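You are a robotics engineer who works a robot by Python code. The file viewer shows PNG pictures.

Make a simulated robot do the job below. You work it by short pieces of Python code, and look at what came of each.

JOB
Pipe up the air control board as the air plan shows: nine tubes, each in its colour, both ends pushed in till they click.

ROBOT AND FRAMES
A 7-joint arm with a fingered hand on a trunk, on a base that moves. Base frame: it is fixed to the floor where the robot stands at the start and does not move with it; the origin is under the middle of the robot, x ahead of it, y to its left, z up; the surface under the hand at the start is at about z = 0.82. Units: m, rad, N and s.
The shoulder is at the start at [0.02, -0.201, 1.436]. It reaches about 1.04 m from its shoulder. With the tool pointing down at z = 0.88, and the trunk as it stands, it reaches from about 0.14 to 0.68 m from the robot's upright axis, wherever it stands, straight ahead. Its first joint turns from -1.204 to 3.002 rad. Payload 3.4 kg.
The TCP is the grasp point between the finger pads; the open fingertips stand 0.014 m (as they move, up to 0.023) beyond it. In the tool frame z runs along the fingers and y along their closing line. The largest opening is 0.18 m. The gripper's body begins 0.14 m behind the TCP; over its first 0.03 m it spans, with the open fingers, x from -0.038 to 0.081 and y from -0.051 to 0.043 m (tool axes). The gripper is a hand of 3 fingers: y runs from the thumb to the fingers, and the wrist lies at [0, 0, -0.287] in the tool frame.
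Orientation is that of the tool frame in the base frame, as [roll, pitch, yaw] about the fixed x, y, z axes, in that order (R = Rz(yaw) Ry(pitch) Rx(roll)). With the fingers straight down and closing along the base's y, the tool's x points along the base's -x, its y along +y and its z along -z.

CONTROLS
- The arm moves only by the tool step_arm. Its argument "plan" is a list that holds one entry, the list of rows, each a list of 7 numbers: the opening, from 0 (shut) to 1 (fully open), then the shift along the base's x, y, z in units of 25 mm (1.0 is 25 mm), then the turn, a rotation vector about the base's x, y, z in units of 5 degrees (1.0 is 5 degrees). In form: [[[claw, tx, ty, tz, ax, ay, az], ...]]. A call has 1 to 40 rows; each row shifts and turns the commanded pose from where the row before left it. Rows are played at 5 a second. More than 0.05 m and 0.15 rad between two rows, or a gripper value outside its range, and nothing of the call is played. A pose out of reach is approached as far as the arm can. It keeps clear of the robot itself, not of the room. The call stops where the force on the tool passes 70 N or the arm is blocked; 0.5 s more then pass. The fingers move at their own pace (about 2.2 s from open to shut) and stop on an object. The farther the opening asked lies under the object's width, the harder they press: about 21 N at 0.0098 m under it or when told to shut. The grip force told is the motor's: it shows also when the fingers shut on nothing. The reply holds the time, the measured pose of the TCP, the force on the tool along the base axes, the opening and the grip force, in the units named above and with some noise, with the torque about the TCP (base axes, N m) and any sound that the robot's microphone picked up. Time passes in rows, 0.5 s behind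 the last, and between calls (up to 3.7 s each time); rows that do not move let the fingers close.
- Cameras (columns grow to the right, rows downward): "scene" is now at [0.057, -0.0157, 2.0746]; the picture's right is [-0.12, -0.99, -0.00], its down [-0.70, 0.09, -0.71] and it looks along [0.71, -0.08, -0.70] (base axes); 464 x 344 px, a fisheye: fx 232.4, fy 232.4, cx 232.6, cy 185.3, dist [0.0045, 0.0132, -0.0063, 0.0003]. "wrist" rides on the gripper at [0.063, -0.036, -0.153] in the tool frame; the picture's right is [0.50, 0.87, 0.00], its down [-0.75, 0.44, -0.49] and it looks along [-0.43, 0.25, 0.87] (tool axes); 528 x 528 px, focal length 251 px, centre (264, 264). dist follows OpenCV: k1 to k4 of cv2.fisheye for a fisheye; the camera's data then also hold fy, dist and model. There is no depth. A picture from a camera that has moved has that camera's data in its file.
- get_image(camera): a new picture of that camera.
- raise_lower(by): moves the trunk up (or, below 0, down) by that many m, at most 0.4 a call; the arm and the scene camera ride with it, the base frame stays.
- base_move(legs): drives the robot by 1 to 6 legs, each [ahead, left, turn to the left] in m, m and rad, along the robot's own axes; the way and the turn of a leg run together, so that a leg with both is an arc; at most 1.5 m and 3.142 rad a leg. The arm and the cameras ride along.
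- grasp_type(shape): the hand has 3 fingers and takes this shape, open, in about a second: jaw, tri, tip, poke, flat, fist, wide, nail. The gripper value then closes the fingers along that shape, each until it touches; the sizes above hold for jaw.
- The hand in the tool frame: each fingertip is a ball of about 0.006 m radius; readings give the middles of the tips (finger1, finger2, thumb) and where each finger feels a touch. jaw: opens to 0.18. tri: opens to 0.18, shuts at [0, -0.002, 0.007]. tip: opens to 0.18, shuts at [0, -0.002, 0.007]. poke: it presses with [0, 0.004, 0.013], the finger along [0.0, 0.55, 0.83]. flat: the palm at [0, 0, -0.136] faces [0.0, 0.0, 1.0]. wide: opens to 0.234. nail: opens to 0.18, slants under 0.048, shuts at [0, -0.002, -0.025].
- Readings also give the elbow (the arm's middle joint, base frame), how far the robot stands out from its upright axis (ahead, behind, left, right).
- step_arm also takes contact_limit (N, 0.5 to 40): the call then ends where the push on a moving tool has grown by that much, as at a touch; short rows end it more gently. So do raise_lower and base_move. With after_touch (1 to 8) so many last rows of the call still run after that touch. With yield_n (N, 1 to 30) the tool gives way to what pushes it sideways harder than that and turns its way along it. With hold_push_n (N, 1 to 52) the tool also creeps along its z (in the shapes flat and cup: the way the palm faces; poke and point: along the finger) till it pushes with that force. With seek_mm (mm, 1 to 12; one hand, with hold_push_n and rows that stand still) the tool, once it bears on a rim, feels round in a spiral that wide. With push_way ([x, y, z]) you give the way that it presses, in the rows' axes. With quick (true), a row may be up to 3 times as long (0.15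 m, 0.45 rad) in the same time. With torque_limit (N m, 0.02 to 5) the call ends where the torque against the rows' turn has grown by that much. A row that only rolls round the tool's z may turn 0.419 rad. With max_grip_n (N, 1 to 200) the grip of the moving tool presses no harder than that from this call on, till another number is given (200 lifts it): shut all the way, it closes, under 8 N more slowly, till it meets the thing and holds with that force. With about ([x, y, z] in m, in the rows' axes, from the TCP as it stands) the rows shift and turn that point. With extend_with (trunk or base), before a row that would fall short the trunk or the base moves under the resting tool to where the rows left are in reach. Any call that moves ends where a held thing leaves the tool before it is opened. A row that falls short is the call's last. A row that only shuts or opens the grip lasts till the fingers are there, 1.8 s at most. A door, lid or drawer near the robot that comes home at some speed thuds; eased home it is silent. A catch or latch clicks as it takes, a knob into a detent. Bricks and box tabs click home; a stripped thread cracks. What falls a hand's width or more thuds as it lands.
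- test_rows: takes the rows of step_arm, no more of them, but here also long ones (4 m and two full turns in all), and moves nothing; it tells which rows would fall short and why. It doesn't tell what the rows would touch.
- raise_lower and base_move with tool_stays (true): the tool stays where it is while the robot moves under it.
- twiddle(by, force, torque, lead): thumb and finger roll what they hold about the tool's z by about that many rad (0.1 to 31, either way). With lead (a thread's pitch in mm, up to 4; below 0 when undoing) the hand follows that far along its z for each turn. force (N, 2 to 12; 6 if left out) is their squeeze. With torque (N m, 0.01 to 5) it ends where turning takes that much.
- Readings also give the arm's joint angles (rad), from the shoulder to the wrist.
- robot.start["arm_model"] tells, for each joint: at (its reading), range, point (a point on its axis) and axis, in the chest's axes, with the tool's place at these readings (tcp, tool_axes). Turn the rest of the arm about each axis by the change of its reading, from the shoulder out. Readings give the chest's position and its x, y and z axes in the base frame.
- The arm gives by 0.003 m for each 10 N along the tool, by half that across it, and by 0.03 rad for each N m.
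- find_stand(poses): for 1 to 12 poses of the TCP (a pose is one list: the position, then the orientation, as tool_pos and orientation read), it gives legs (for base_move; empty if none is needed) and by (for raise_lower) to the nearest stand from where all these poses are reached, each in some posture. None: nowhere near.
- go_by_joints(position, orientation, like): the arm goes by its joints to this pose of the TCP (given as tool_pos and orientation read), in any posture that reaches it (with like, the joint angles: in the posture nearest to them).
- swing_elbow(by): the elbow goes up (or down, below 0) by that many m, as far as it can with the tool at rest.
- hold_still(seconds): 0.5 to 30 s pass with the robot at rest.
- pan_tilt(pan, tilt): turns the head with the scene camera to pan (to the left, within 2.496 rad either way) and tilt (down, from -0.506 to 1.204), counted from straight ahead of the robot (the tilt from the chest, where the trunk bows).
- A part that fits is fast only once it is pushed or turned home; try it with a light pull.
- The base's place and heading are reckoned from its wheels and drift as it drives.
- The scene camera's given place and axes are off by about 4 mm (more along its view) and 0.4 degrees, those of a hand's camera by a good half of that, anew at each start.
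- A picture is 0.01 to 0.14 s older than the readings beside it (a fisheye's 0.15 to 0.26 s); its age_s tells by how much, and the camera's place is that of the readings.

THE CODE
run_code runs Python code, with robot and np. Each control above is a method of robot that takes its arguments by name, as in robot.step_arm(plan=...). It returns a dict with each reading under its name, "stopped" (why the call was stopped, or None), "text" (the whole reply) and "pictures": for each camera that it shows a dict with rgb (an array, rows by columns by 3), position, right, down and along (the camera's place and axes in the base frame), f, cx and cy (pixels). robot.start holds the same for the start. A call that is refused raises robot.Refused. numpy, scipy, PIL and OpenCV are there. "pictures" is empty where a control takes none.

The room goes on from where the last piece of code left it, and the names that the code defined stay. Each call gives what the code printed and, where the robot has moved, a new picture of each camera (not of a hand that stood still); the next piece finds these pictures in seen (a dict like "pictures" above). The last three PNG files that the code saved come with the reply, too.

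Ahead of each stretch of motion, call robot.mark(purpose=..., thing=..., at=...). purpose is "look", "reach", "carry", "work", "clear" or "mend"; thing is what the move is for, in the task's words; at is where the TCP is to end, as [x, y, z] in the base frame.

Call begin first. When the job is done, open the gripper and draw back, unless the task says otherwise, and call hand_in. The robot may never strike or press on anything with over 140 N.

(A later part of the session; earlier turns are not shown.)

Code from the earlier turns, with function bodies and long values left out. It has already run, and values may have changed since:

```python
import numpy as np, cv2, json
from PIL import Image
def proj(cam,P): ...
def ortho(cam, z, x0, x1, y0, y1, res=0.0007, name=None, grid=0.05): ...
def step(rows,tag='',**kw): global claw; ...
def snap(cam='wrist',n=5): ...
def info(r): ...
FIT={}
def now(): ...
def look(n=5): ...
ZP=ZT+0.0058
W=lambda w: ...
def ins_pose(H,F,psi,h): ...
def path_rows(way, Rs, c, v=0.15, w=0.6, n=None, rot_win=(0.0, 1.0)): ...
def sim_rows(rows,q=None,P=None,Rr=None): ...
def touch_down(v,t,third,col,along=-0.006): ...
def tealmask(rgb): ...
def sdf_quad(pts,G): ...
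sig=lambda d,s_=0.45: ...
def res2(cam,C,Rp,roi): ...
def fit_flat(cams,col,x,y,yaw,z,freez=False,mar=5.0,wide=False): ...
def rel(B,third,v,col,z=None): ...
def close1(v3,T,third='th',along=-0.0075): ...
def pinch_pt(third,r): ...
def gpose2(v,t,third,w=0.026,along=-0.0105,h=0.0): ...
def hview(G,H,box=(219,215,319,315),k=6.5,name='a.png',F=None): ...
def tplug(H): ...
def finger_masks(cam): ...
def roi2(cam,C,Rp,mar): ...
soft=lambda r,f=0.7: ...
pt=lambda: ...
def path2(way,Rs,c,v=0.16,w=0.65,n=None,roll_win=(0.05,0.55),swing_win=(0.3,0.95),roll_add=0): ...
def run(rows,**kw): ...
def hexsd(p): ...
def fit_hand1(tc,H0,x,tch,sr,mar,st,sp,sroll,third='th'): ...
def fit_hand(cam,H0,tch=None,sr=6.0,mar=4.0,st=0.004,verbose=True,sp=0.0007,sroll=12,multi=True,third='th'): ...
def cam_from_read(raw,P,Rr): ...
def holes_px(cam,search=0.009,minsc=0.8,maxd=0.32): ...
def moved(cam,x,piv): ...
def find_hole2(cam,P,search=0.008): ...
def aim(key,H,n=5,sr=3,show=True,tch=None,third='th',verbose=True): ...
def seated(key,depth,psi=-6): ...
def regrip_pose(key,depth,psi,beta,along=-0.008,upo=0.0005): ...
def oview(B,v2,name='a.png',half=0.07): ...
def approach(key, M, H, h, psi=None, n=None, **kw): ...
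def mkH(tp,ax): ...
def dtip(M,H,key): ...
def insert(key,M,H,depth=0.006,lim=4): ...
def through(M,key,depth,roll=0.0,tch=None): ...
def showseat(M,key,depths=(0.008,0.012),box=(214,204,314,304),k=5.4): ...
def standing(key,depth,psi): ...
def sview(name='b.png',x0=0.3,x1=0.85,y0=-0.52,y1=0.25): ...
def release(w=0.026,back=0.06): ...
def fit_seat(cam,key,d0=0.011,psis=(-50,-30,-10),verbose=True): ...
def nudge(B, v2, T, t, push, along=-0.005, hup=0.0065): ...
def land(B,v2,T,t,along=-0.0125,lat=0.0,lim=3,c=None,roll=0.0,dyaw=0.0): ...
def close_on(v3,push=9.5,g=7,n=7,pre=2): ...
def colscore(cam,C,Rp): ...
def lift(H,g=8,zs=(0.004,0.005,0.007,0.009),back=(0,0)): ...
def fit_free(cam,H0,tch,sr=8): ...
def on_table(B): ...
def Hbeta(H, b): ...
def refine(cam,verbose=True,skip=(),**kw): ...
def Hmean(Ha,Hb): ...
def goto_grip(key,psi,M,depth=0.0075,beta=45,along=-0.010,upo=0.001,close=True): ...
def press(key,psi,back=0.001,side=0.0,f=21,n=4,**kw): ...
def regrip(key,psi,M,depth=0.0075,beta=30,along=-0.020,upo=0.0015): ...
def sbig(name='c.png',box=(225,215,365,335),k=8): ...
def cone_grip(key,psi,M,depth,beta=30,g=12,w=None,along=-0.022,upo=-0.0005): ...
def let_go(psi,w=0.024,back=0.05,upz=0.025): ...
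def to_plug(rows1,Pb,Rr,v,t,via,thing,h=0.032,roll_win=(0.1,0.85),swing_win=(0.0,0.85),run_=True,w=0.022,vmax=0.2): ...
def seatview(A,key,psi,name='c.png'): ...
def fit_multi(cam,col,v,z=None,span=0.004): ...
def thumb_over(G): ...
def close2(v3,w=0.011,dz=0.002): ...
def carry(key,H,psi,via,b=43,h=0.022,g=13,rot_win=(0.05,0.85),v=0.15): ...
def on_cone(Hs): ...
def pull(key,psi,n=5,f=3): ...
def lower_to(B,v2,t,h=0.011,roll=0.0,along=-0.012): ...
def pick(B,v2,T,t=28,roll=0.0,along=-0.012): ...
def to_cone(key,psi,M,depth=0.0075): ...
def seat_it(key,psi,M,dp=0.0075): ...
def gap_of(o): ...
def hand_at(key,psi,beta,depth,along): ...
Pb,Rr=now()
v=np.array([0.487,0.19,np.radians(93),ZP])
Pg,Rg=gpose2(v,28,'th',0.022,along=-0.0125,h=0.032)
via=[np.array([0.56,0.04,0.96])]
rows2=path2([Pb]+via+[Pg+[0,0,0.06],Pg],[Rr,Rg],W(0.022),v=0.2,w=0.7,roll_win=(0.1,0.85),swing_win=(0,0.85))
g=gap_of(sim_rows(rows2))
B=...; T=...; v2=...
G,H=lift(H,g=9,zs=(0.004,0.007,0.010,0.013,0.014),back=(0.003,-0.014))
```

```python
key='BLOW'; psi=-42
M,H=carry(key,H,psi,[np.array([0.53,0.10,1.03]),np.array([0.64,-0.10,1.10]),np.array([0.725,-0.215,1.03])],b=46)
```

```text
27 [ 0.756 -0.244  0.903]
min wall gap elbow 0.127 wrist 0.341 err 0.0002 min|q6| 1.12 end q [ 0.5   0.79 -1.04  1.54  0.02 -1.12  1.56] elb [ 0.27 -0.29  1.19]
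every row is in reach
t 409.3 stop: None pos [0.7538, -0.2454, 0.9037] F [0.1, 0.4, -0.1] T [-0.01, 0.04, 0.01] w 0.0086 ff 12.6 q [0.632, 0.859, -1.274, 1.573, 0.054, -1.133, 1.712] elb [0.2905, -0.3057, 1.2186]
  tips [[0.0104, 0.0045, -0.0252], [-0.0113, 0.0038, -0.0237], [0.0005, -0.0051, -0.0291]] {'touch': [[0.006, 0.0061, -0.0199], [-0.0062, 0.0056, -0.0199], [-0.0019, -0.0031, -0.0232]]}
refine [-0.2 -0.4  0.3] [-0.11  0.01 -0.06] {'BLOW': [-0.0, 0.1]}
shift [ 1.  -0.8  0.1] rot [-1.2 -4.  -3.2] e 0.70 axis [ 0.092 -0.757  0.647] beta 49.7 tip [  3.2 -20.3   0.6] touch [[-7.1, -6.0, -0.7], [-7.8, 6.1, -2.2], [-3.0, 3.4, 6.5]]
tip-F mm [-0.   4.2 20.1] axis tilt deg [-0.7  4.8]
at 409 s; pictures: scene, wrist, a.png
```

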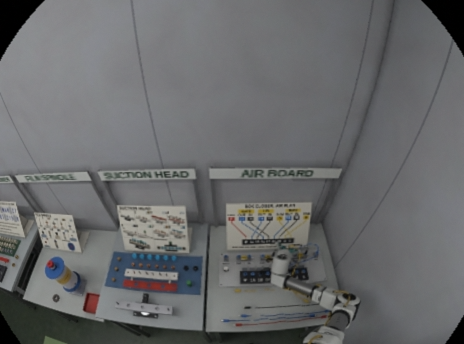

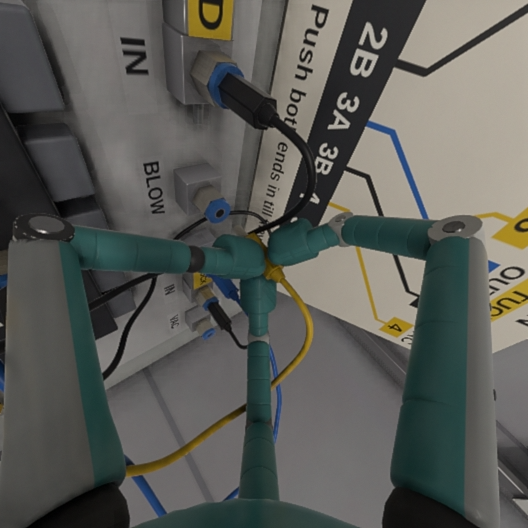

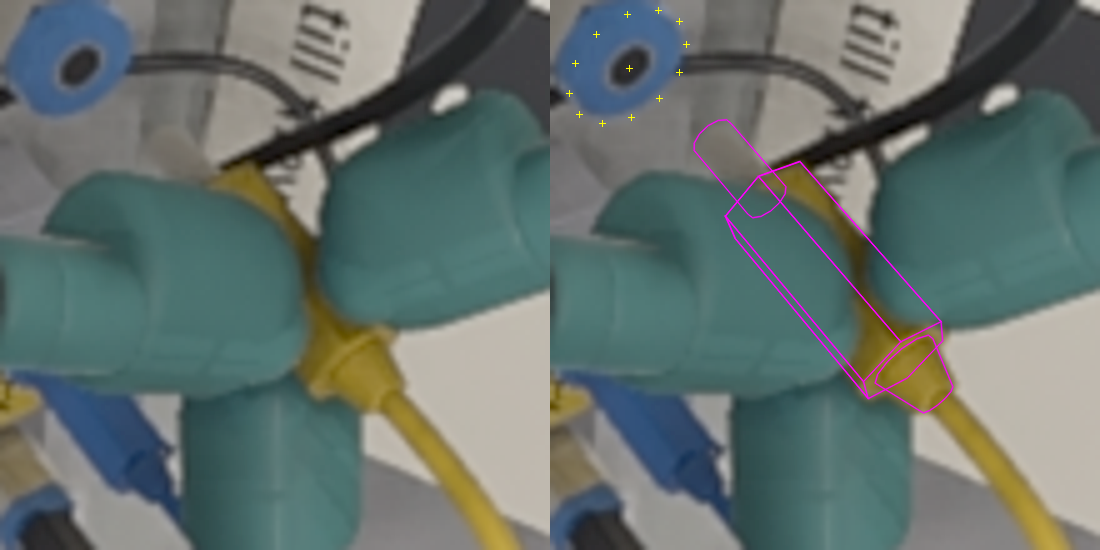

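```python
r=approach(key,M,H,0.004); H_=H; M,H,F,d=aim(key,H,sr=3); dtip(M,H_,key)
```

```text
t 410.4 stop: None pos [0.7535, -0.2476, 0.8873] F [-0.4, 0.1, 0.2] T [0.02, 0.01, -0.01] w 0.0086 ff 12.6 q [0.616, 0.813, -1.299, 1.504, -0.035, -1.155, 1.73] elb [0.2919, -0.2905, 1.2071]
  tips [[0.0104, 0.0045, -0.0252], [-0.0113, 0.0038, -0.0237], [0.0005, -0.0051, -0.0291]] {'touch': [[0.0059, 0.0063, -0.0209], [-0.0055, 0.0054, -0.0187], [-0.0018, -0.0035, -0.0227]]}
refine [0.7 0.2 0.2] [ 0.02 -0.12  0.07] {'BLOW': [0.1, -0.0]}
shift [0.1 0.2 0.1] rot [-0.1  1.5  1.3] e 0.79 axis [ 0.067 -0.744  0.665] beta 48.3 tip [  2.3 -20.2   1. ] touch [[-8.1, -6.0, -0.5], [-6.7, 5.3, -3.2], [-2.5, 3.2, 6.2]]
tip-F mm [-1.  -0.9  4.9] axis tilt deg [ 0.4 -1.6]
tip-F mm [-0.9  0.   5. ] tilt [0.1 0.4]
at 410 s; pictures: scene, wrist, a.png
```

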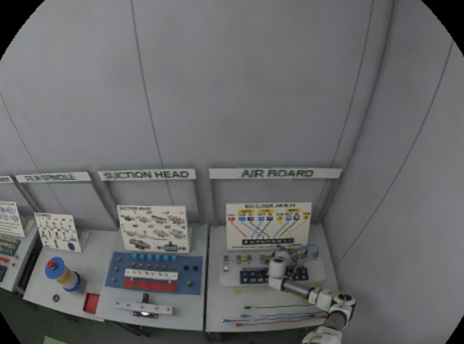

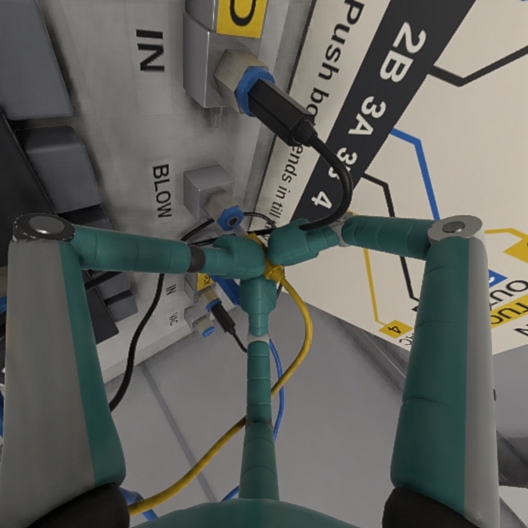

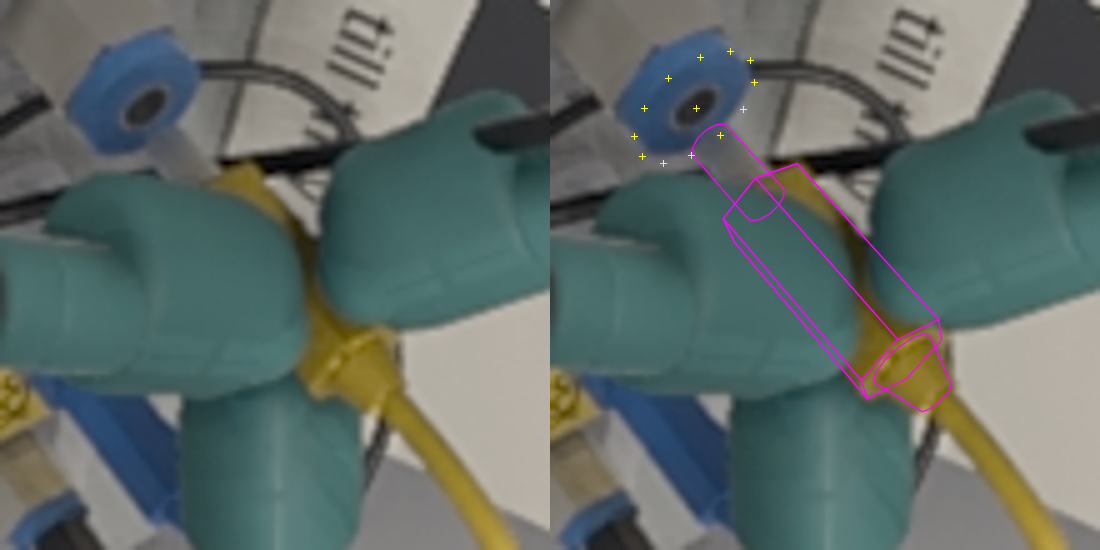

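```python
H=Hmean(H,H_); M,d=insert(key,M,H,depth=0.0115,lim=8.5)
```

```text
tip-F mm [-0.9 -0.5  4.9] tilt [ 0.2 -0.6]
t 412.4 stop: None pos [0.7557, -0.2467, 0.8759] F [1.5, 0.4, 7.4] T [0.02, 0.05, 0.01] w 0.0067 ff 12.8 q [0.607, 0.789, -1.3, 1.454, -0.052, -1.129, 1.74] elb [0.2928, -0.2837, 1.1997]
  tips [[0.0113, 0.0044, -0.0232], [-0.0113, 0.0038, -0.0237], [-0.0001, -0.0026, -0.0293]] {'touch': [[0.0051, 0.0077, -0.0199], [-0.0062, 0.0068, -0.019], [-0.0001, -0.0008, -0.0244]]}
refine [0. 0. 0.] [0. 0. 0.] {}
tip-F mm [ 1.9  0.  -8.9] tilt [ 0.2 -0.7]
at 412 s; pictures: scene, wrist, a.png
```

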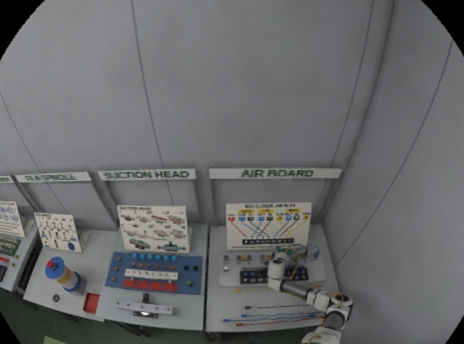

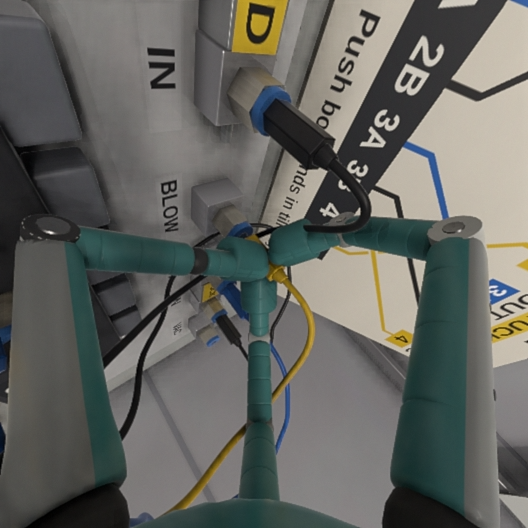

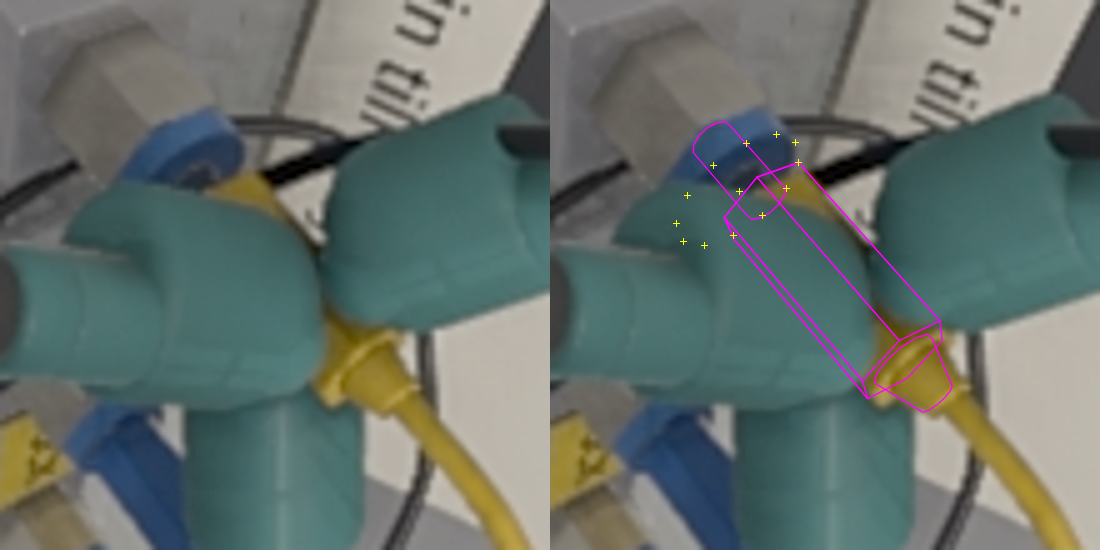

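```python
M,dp=to_cone(key,psi,M)
```

```text
min wall gap elbow 0.153 wrist 0.328 err 0.0001 min|q6| 1.12 end q [ 0.73  0.79 -1.18  1.46  0.48 -1.22  1.55] elb [ 0.32 -0.29  1.23]
t 414.0 stop: None pos [0.7488, -0.2447, 0.8831] F [1.2, -0.6, 0.2] T [-0.03, -0.01, -0.04] w 0.0179 ff 0.1 q [0.716, 0.805, -1.196, 1.499, 0.456, -1.225, 1.585] elb [0.3162, -0.2909, 1.2245]
  tips [[0.0129, 0.0062, -0.0252], [-0.013, 0.007, -0.0251], [-0.0003, -0.0159, -0.0254]] {}
refine [-0.4  0.   0.3] [0.01 0.13 0.1 ] {'4': [-0.2, 0.1], '5': [0.2, -0.1]}
tips in plug frame [[-21.9, -11.2, 2.3], [-22.3, 14.7, 1.6], [-11.1, 2.1, 21.6]]
  touches in plug frame []
left [ 2.8 -0.2  0.8]
BLOW depth 5.1 mm psi -86 tilt [-6.2 -5. ] e 0.50
at 414 s; pictures: scene, wrist, a.png
```

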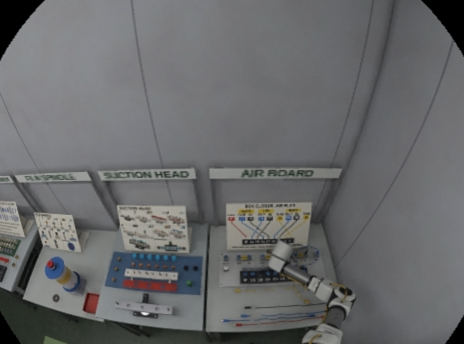

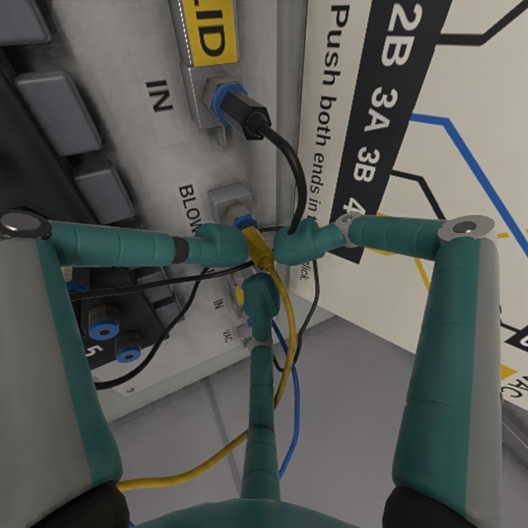

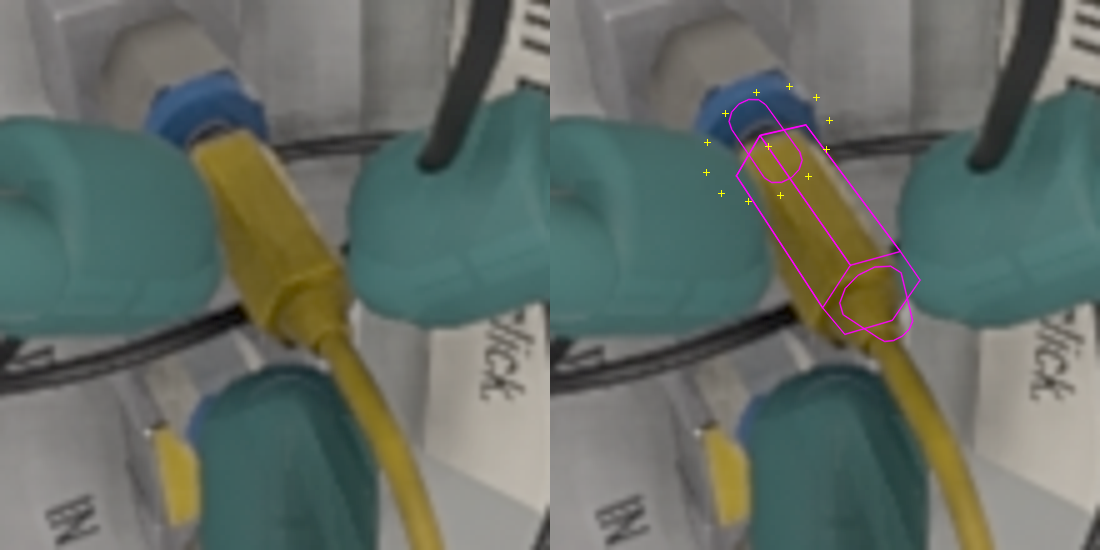

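```python
M,heard=seat_it(key,psi,M,dp=0.0068); print(heard)
```

```text
t 416.1 stop: None pos [0.7507, -0.2432, 0.8856] F [-0.1, 0.4, 1.7] T [0.02, 0.03, 0.0] w 0.0014 ff 12.5 q [0.721, 0.799, -1.194, 1.496, 0.459, -1.23, 1.581] elb [0.3179, -0.2883, 1.2264]
  tips [[0.0072, 0.0032, -0.0255], [-0.0081, 0.0041, -0.025], [-0.0004, -0.0034, -0.0283]] {'mean force': [-0.18, -0.39, 2.12], 'touch': [[0.0031, 0.0029, -0.0199], [-0.0032, 0.0034, -0.0197], [-0.0001, -0.0005, -0.0232]]}
refine [-0.2  0.1  0. ] [ 0.01  0.04 -0.06] {'5': [-0.0, 0.0]}
tips in plug frame [[-22.6, -7.8, 3.6], [-22.6, 7.5, 2.6], [-21.7, -0.2, 10.8]]
  touches in plug frame [[-17.6, -3.7, 1.1], [-17.7, 2.6, 0.6], [-18.8, -0.5, 5.7]]
finger sep 15.3 along -22.6 ok True
pair lateral -0.2 up 3.1
t 417.6 stop: None pos [0.7518, -0.2437, 0.8786] F [-2.0, 1.2, 18.6] T [0.08, 0.09, -0.01] w 0.0037 ff 11.9 q [0.712, 0.784, -1.194, 1.457, 0.447, -1.201, 1.578] elb [0.3208, -0.2836, 1.2205]
  tips [[0.0066, 0.0051, -0.0254], [-0.0073, 0.0051, -0.0263], [0.0002, -0.0005, -0.0301]] {'mean force': [-0.33, -0.01, 13.19], 'touch': [[0.0019, 0.0056, -0.0202], [-0.0031, 0.0064, -0.0208], [0.0, 0.0013, -0.0241]], 'heard': 'snap'}
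side force along heading -0.2, across -0.2
refine [-0.2  0.1  0.1] [-0.    0.05 -0.06] {'5': [-0.0, 0.0]}
tips in plug frame [[-20.7, -6.6, 0.3], [-21.4, 7.3, 0.8], [-21.9, -0.2, 7.5]]
  touches in plug frame [[-16.5, -1.9, -2.8], [-17.4, 3.1, -3.1], [-17.6, -0.0, 2.9]]
snap
at 418 s; pictures: scene, wrist, a.png
```

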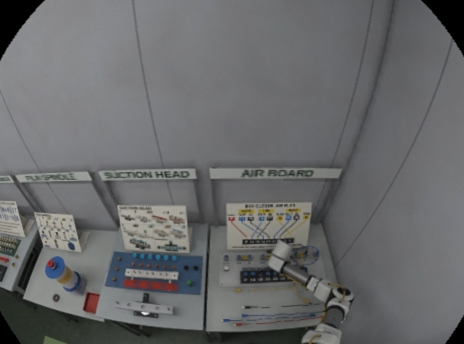

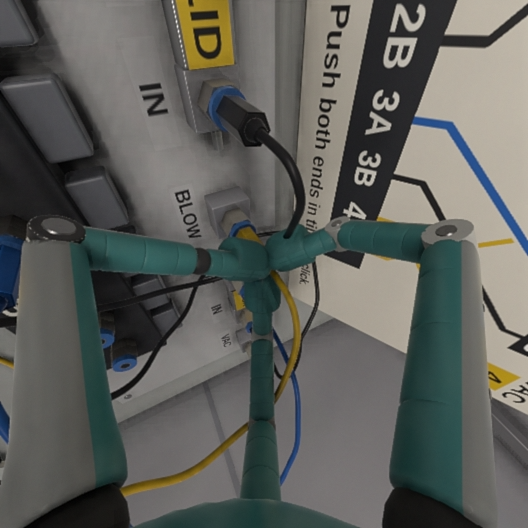

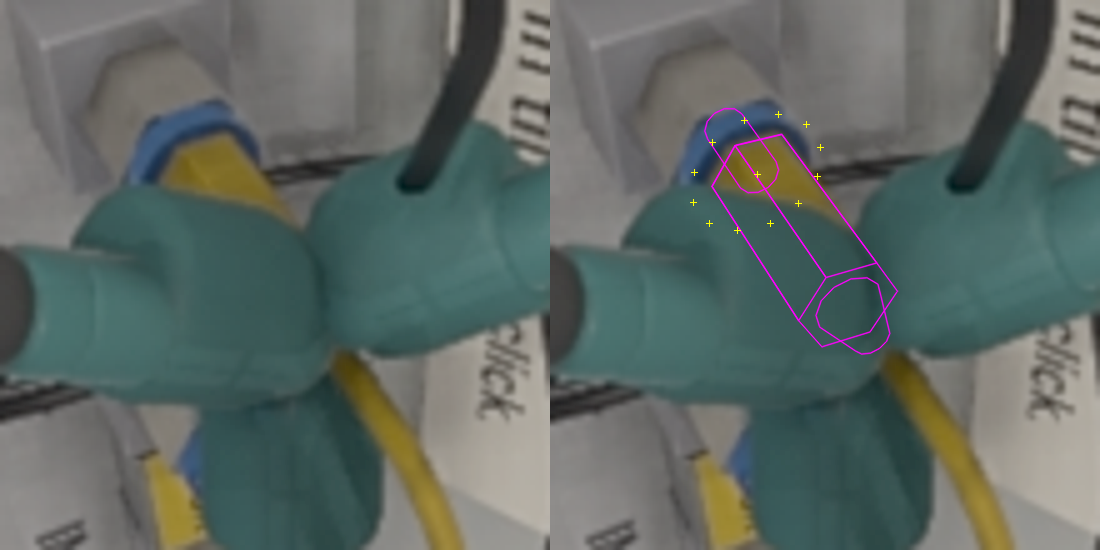

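```python
M,Hs=pull(key,psi,n=4)
rows1,Pb,Rr=let_go(psi,back=0.055,upz=0.05); r=step(rows1); info(r)
A=refine(look(5),minsc=0.7); seatview(A,key,psi); S=sview()
```

```text
t 419.1 stop: None pos [0.7519, -0.2434, 0.8866] F [0.2, 0.0, -0.3] T [0.0, 0.0, 0.04] w 0.0 ff 5.9 q [0.716, 0.799, -1.182, 1.499, 0.456, -1.236, 1.574] elb [0.3188, -0.2873, 1.2258]
  tips [[0.0055, 0.0015, -0.0238], [-0.0065, 0.0021, -0.0235], [-0.0001, -0.0028, -0.0265]] {'mean force': [-0.3, -0.26, 4.75]}
refine [-0.4  0.4 -0.2] [ 0.13  0.04 -0.15] {'5': [-0.1, -0.0]}
tips in plug frame [[-27.2, -5.2, 2.7], [-27.2, 6.8, 2.0], [-27.3, 0.4, 7.8]]
  touches in plug frame []
t 421.8 stop: None pos [0.7106, -0.2064, 0.9395] F [-0.3, 0.2, -0.1] T [-0.01, 0.0, -0.01] w 0.0245 ff 0.1 q [0.689, 0.869, -1.145, 1.777, 0.45, -1.428, 1.651] elb [0.3001, -0.3093, 1.2355]
  tips [[0.0156, 0.0101, -0.0255], [-0.0175, 0.0098, -0.0253], [0.0005, -0.0196, -0.0247]] {}
refine [-0.5  0.5  1.5] [0.29 0.06 0.05] {'2A': [0.1, 0.1], '2B': [-0.3, 0.1], 'LO': [0.2, -0.1]}
BLOW depth 11.8 mm psi -48 tilt [-2.4 -1.6] e 0.48
at 422 s; pictures: scene, wrist, a.png, c.png, b.png
```

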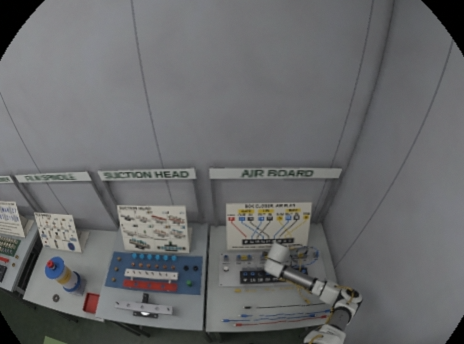

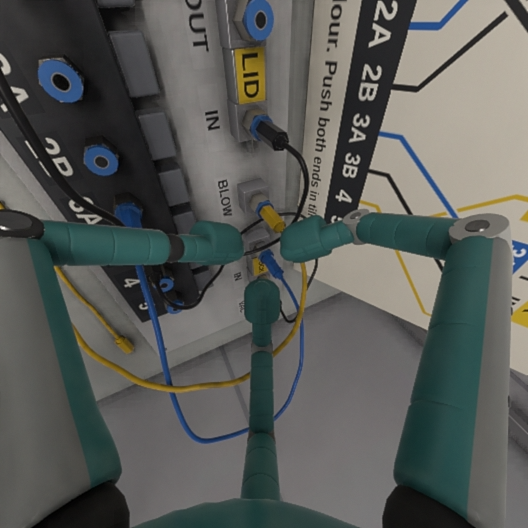

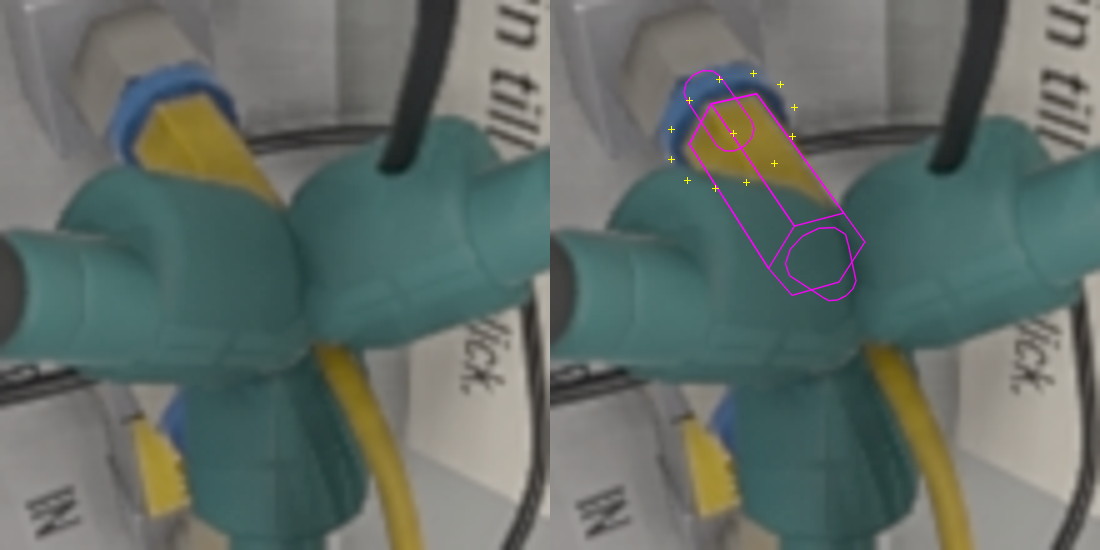

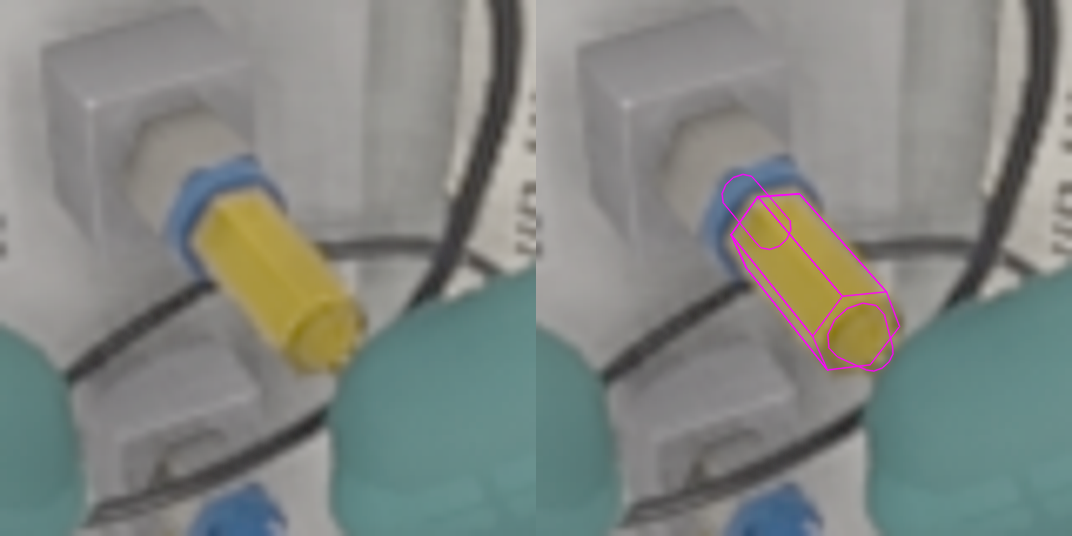

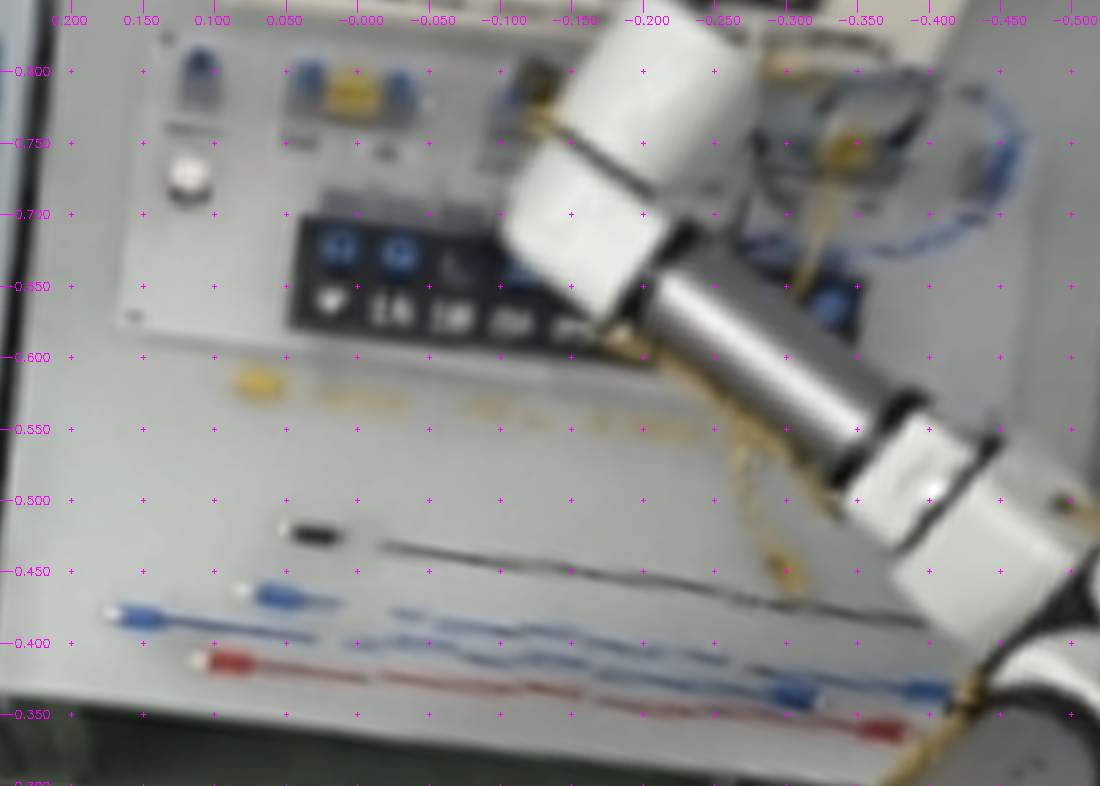

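```python
S=snap('scene',14); S=dict(S); S['position']=S['position']+np.array([-0.007,-0.002,0]); S['rgb']=np.clip(S['rgb']*1.5,0,255).astype(np.uint8)
ortho(S,ZP,0.38,0.58,-0.40,-0.20,0.00025,'b.png',grid=0.02); sbig()
Image.fromarray(cv2.resize(A['rgb'],None,fx=2,fy=2,interpolation=cv2.INTER_CUBIC)).save('a.png')
print(proj(A,np.array([0.447,-0.30,ZP])))
```

```text
[-2.14451948e-02  3.44049843e+02]
at 422 s; pictures: b.png, c.png, a.png
```

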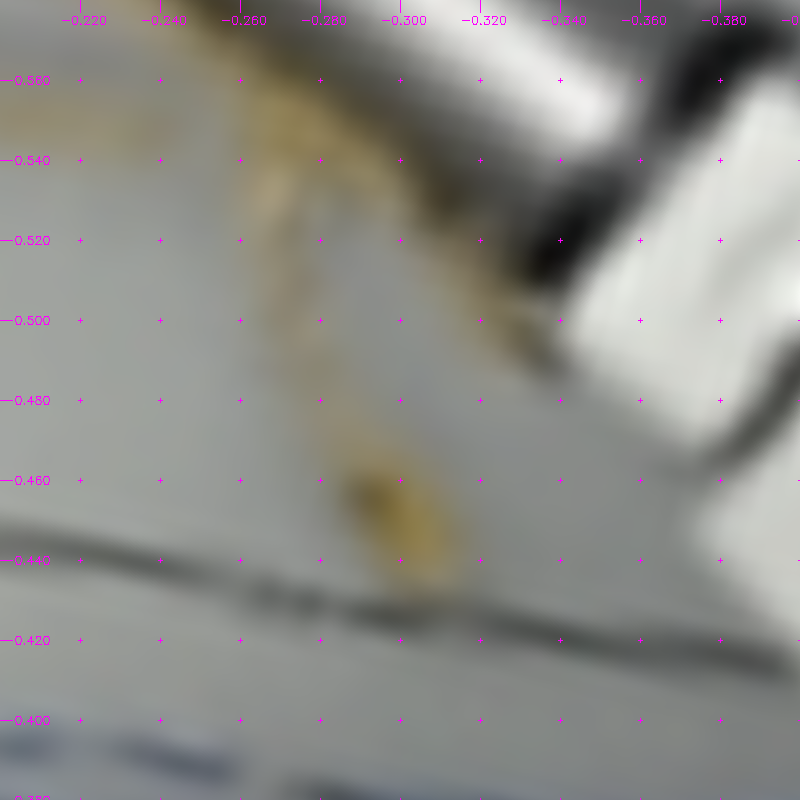

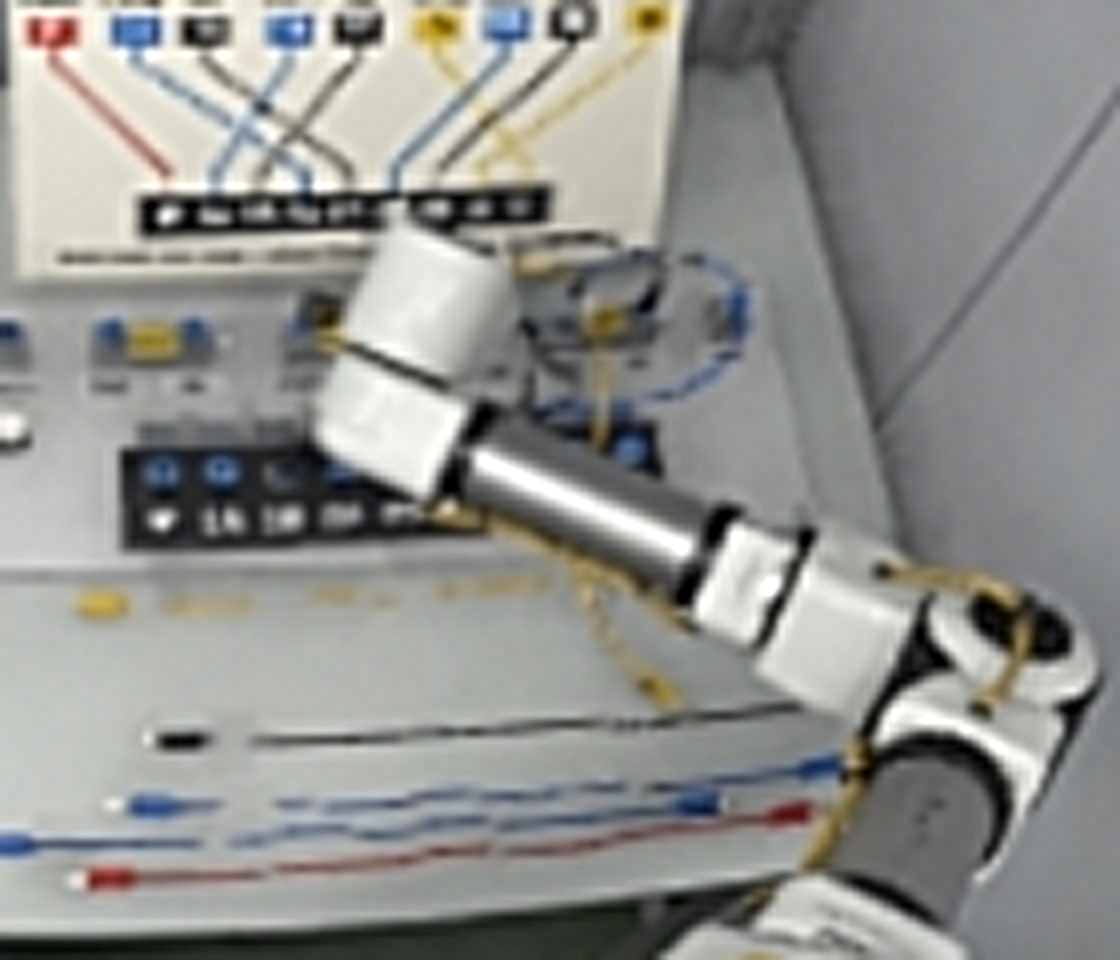

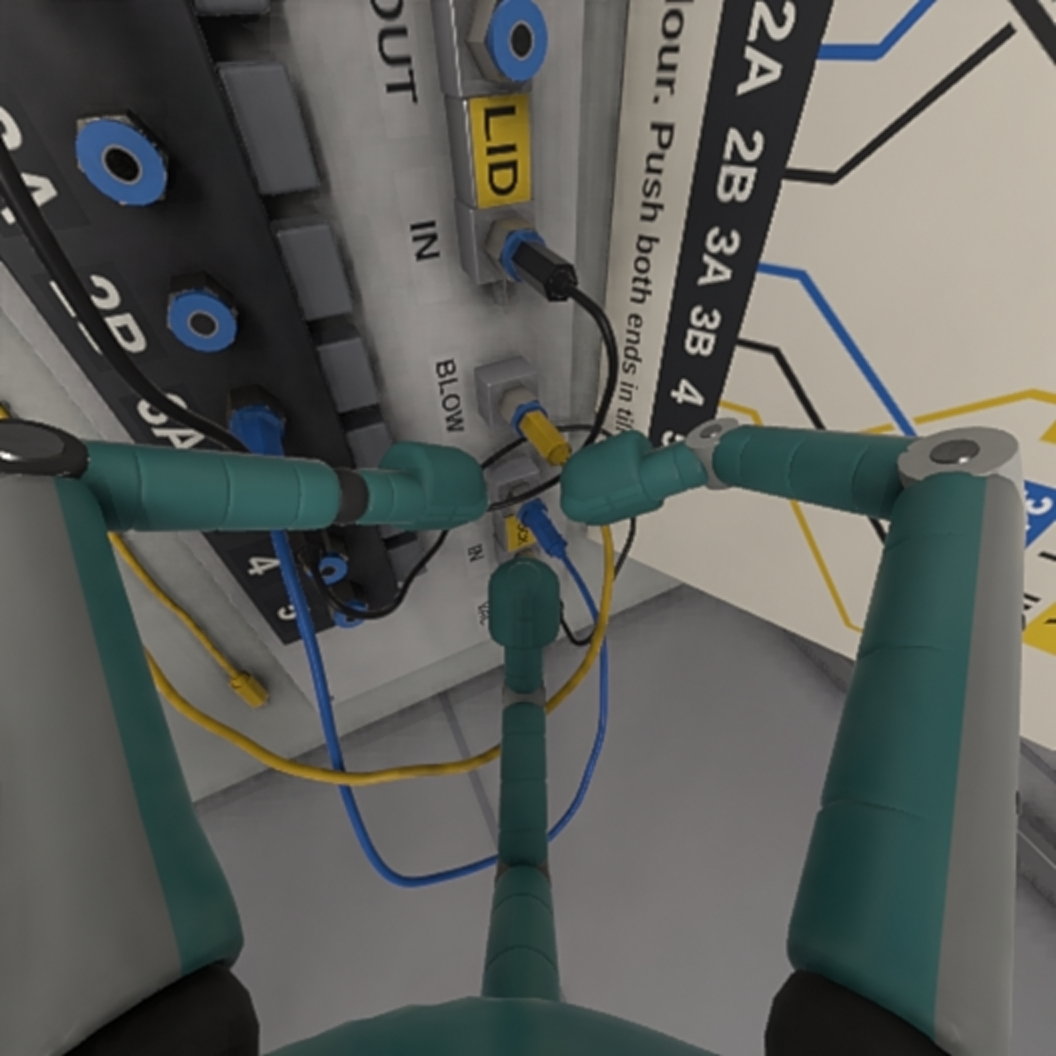

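```python
Pb,Rr=now(); v=np.array([0.447,-0.301,np.radians(-149),ZP])
Pg,Rg=gpose2(v,28,'th',0.022,along=-0.0125,h=0.032); via=[np.array([0.66,-0.17,1.08]),np.array([0.47,-0.20,1.07])]
rows2=path2([Pb]+via+[Pg+[0,0,0.06],Pg],[Rr,Rg],W(0.022),v=0.2,w=0.7,roll_win=(0.2,0.85),swing_win=(0.1,0.85)); g=gap_of(sim_rows(rows2)); print(g)
if g>0.04: A,B,v2,T=to_plug([],Pb,Rr,v,28,via,'free plug of the yellow tube',roll_win=(0.2,0.85),swing_win=(0.1,0.85))
```

```text
min wall gap elbow 0.058 wrist 0.232 err 0.0001 min|q6| 1.44 end q [ 0.66  1.06 -1.29  1.68  1.12 -1.6   0.13] elb [ 0.26 -0.36  1.27]
0.057789347450187115
0 21
min wall gap elbow 0.058 wrist 0.232 err 0.0001 min|q6| 1.44 end q [ 0.66  1.06 -1.29  1.68  1.12 -1.6   0.13] elb [ 0.26 -0.36  1.27]
every row is in reach
t 426.6 stop: None pos [0.4406, -0.3051, 0.8398] F [-1.0, -0.3, 0.2] T [-0.02, 0.0, 0.01] w 0.0214 ff 0.0 q [0.667, 1.072, -1.299, 1.703, 1.129, -1.592, 0.141] elb [0.2592, -0.358, 1.2737]
  tips [[0.0156, 0.0094, -0.0244], [-0.0146, 0.0088, -0.0255], [0.0006, -0.0169, -0.0246]] {}
plug [ 0.4492 -0.3024] -145.0 e 0.81 tips(al,lat,up) mm [[-11.9, -16.2, 32.1], [-9.6, 14.0, 33.3], [12.3, -2.9, 44.5]]
at 427 s; pictures: scene, wrist, b.png, a.png
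```

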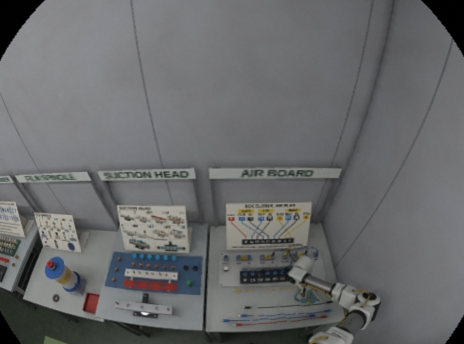

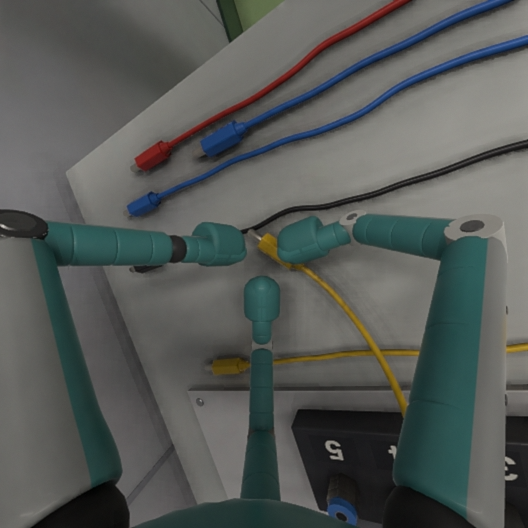

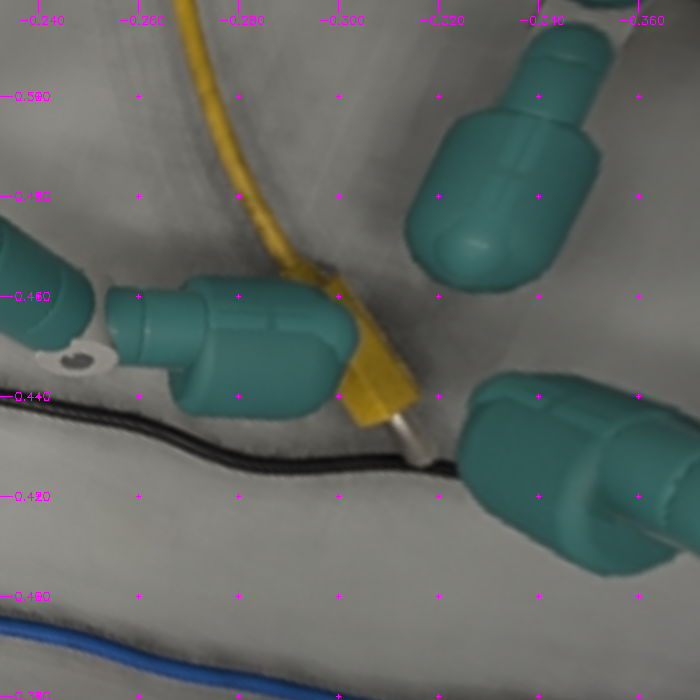

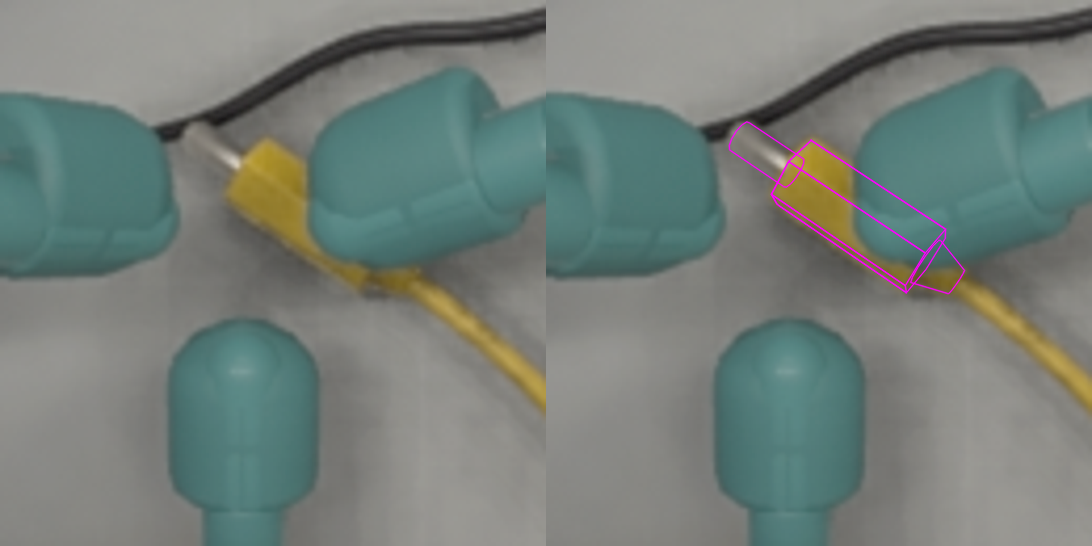

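```python
G,H,v4,T4=pick(B,v2,T,28)
```

```text
t 429.3 stop: stopped in row 11: the force on the tool changed by as much as was asked; the commanded pose now lies on the row's line, as far along as the tool got pos [0.4437, -0.3082, 0.8108] F [-0.1, -0.5, 2.0] T [0.01, -0.03, 0.0] w 0.0222 ff 0.1 q [0.644, 1.023, -1.33, 1.639, 1.059, -1.55, 0.079] elb [0.2632, -0.3461, 1.2569]
  tips [[0.0141, 0.0071, -0.025], [-0.0154, 0.0071, -0.0256], [0.0006, -0.0169, -0.0246]] {'touch': [[0.0206, 0.0166, -0.0199], [-0.0203, 0.016, -0.0205], None], 'stopped in row 11': "the force on the tool changed by as much as was asked; the commanded pose now lies on the row's line, as far along as the tool got"}
plug [ 0.4488 -0.3017] -145.8 e 0.79 tips(al,lat,up) mm [[-9.2, -13.6, 2.5], [-10.0, 15.8, 3.1], [11.9, 0.2, 13.5]]
dz 0.2
plug [ 0.4488 -0.3018] -145.8 e 0.79 tips(al,lat,up) mm [[-9.2, -13.7, 2.7], [-10.0, 15.7, 3.3], [11.9, 0.1, 13.7]]
t 430.5 stop: None pos [0.4421, -0.3084, 0.8096] F [-0.4, 0.5, 5.3] T [-0.01, 0.03, -0.01] w 0.0151 ff 9.3 q [0.644, 1.019, -1.33, 1.634, 1.059, -1.55, 0.077] elb [0.2637, -0.3471, 1.258]
  tips [[0.0126, 0.0057, -0.0254], [-0.0108, 0.0047, -0.0267], [0.0003, -0.0097, -0.0278]] {'mean force': [-0.62, -0.31, 5.9], 'touch': [[0.0066, 0.0067, -0.0205], [-0.0065, 0.007, -0.0212], [0.0004, -0.0094, -0.0206]]}
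  tips [[-9.4, -12.2, 3.5], [-9.5, 11.2, 5.2], [2.8, 0.3, 12.9]] touch [[-8.0, -6.1, -1.3], [-8.9, 6.9, -0.8], [6.0, 0.3, 6.5]]
thumb touch above fingers mm [7.7 7.2]
at 431 s; pictures: scene, wrist, a.png
```

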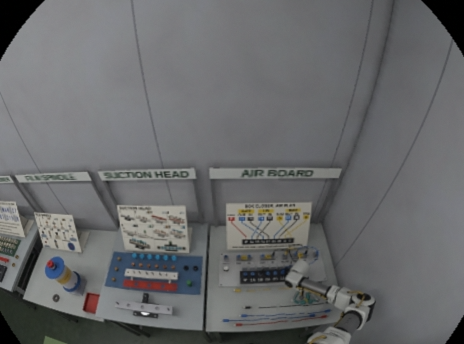

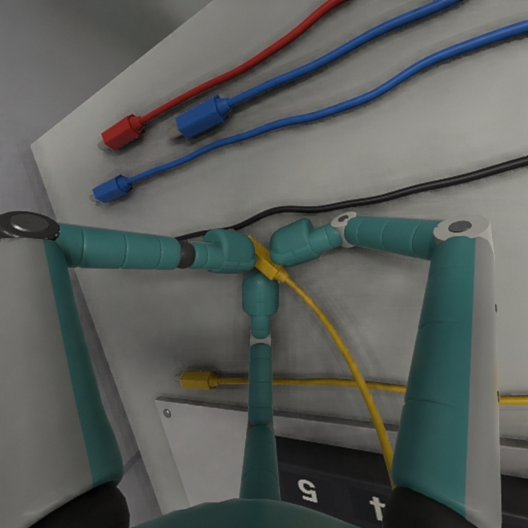

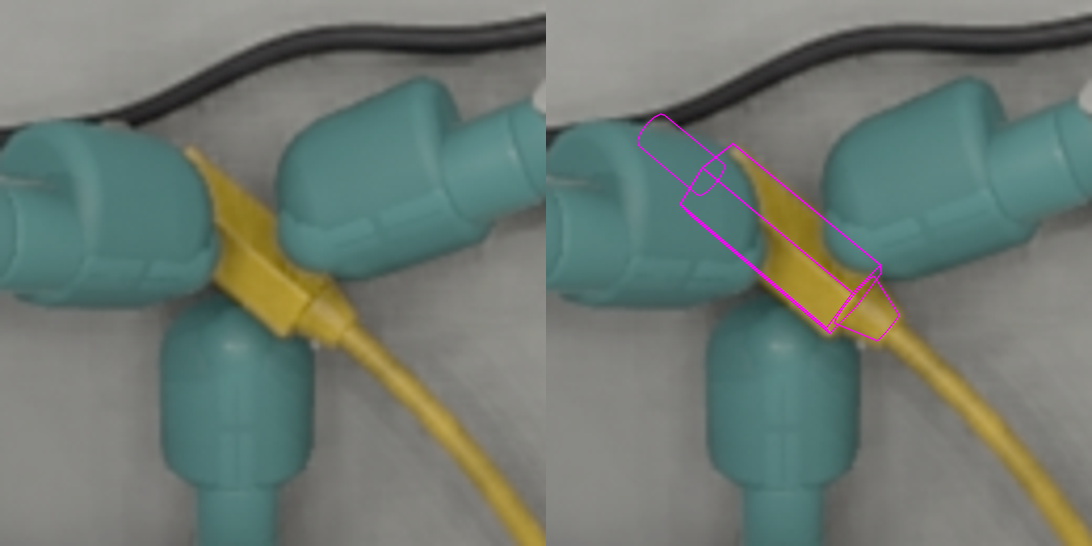

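```python
key='5'; psi=-22
robot.mark(purpose='carry',thing='yellow plug to port 5',at=(FIT[key]+[0,0,0.02]).tolist())
G,H=lift(H,g=9,zs=(0.004,0.007,0.010,0.013,0.014),back=(0.010,0.004))
def carry_gap(key,H,psi,via,b=46,h=0.022,rot_win=(0.05,0.85)):
    Hp=Hbeta(H,b); Pi,Ri=ins_pose(Hp,FIT[key],psi,h); P,Rr=now()
    return gap_of(sim_rows(path_rows([P]+via+[Pi+[0,0,0.07],Pi],[Rr,Ri],0,v=0.15,w=0.55,rot_win=rot_win)))
via=[np.array([0.47,-0.305,0.94]),np.array([0.56,-0.31,0.96])]
for p_ in (-10,-22,-35): print(p_,carry_gap(key,H,p_,via))
```

```text
t 432.2 stop: None pos [0.4539, -0.3037, 0.8566] F [0.0, 0.3, -0.3] T [-0.03, -0.01, 0.01] w 0.0111 ff 9.6 q [0.686, 1.065, -1.292, 1.731, 1.1, -1.639, 0.096] elb [0.2626, -0.357, 1.2735]
  tips [[0.0111, 0.0043, -0.025], [-0.0113, 0.0035, -0.0248], [0.0002, -0.0072, -0.0291]] {'touch': [[0.0062, 0.0055, -0.0214], [-0.0068, 0.0043, -0.0218], [-0.001, -0.0045, -0.0228]]}
shift [ 0.4  0.6 -0.3] rot [10.9  7.2 -3.4] e 0.62 axis [ 0.067 -0.81   0.583] beta 54.3 tip [  1.8 -22.3  -2.2] touch [[-7.5, -6.7, 0.7], [-7.6, 6.3, -0.8], [-0.7, 2.2, 6.0]]
min wall gap elbow 0.004 wrist 0.145 err 0.0002 min|q6| 0.36 end q [ 0.23  1.34 -1.11  1.68 -0.37 -0.36  1.75] elb [ 0.16 -0.41  1.32]
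-10 0.0038691943389001643
min wall gap elbow 0.007 wrist 0.179 err 0.0002 min|q6| 0.63 end q [ 0.28  1.3  -1.16  1.77 -0.22 -0.63  1.74] elb [ 0.17 -0.4   1.31]
-22 0.006634112270942863
min wall gap elbow 0.012 wrist 0.203 err 0.0001 min|q6| 0.91 end q [ 0.32  1.22 -1.16  1.82 -0.11 -0.91  1.77] elb [ 0.18 -0.39  1.28]
-35 0.011560326509426858
at 432 s; pictures: scene, wrist, a.png
```

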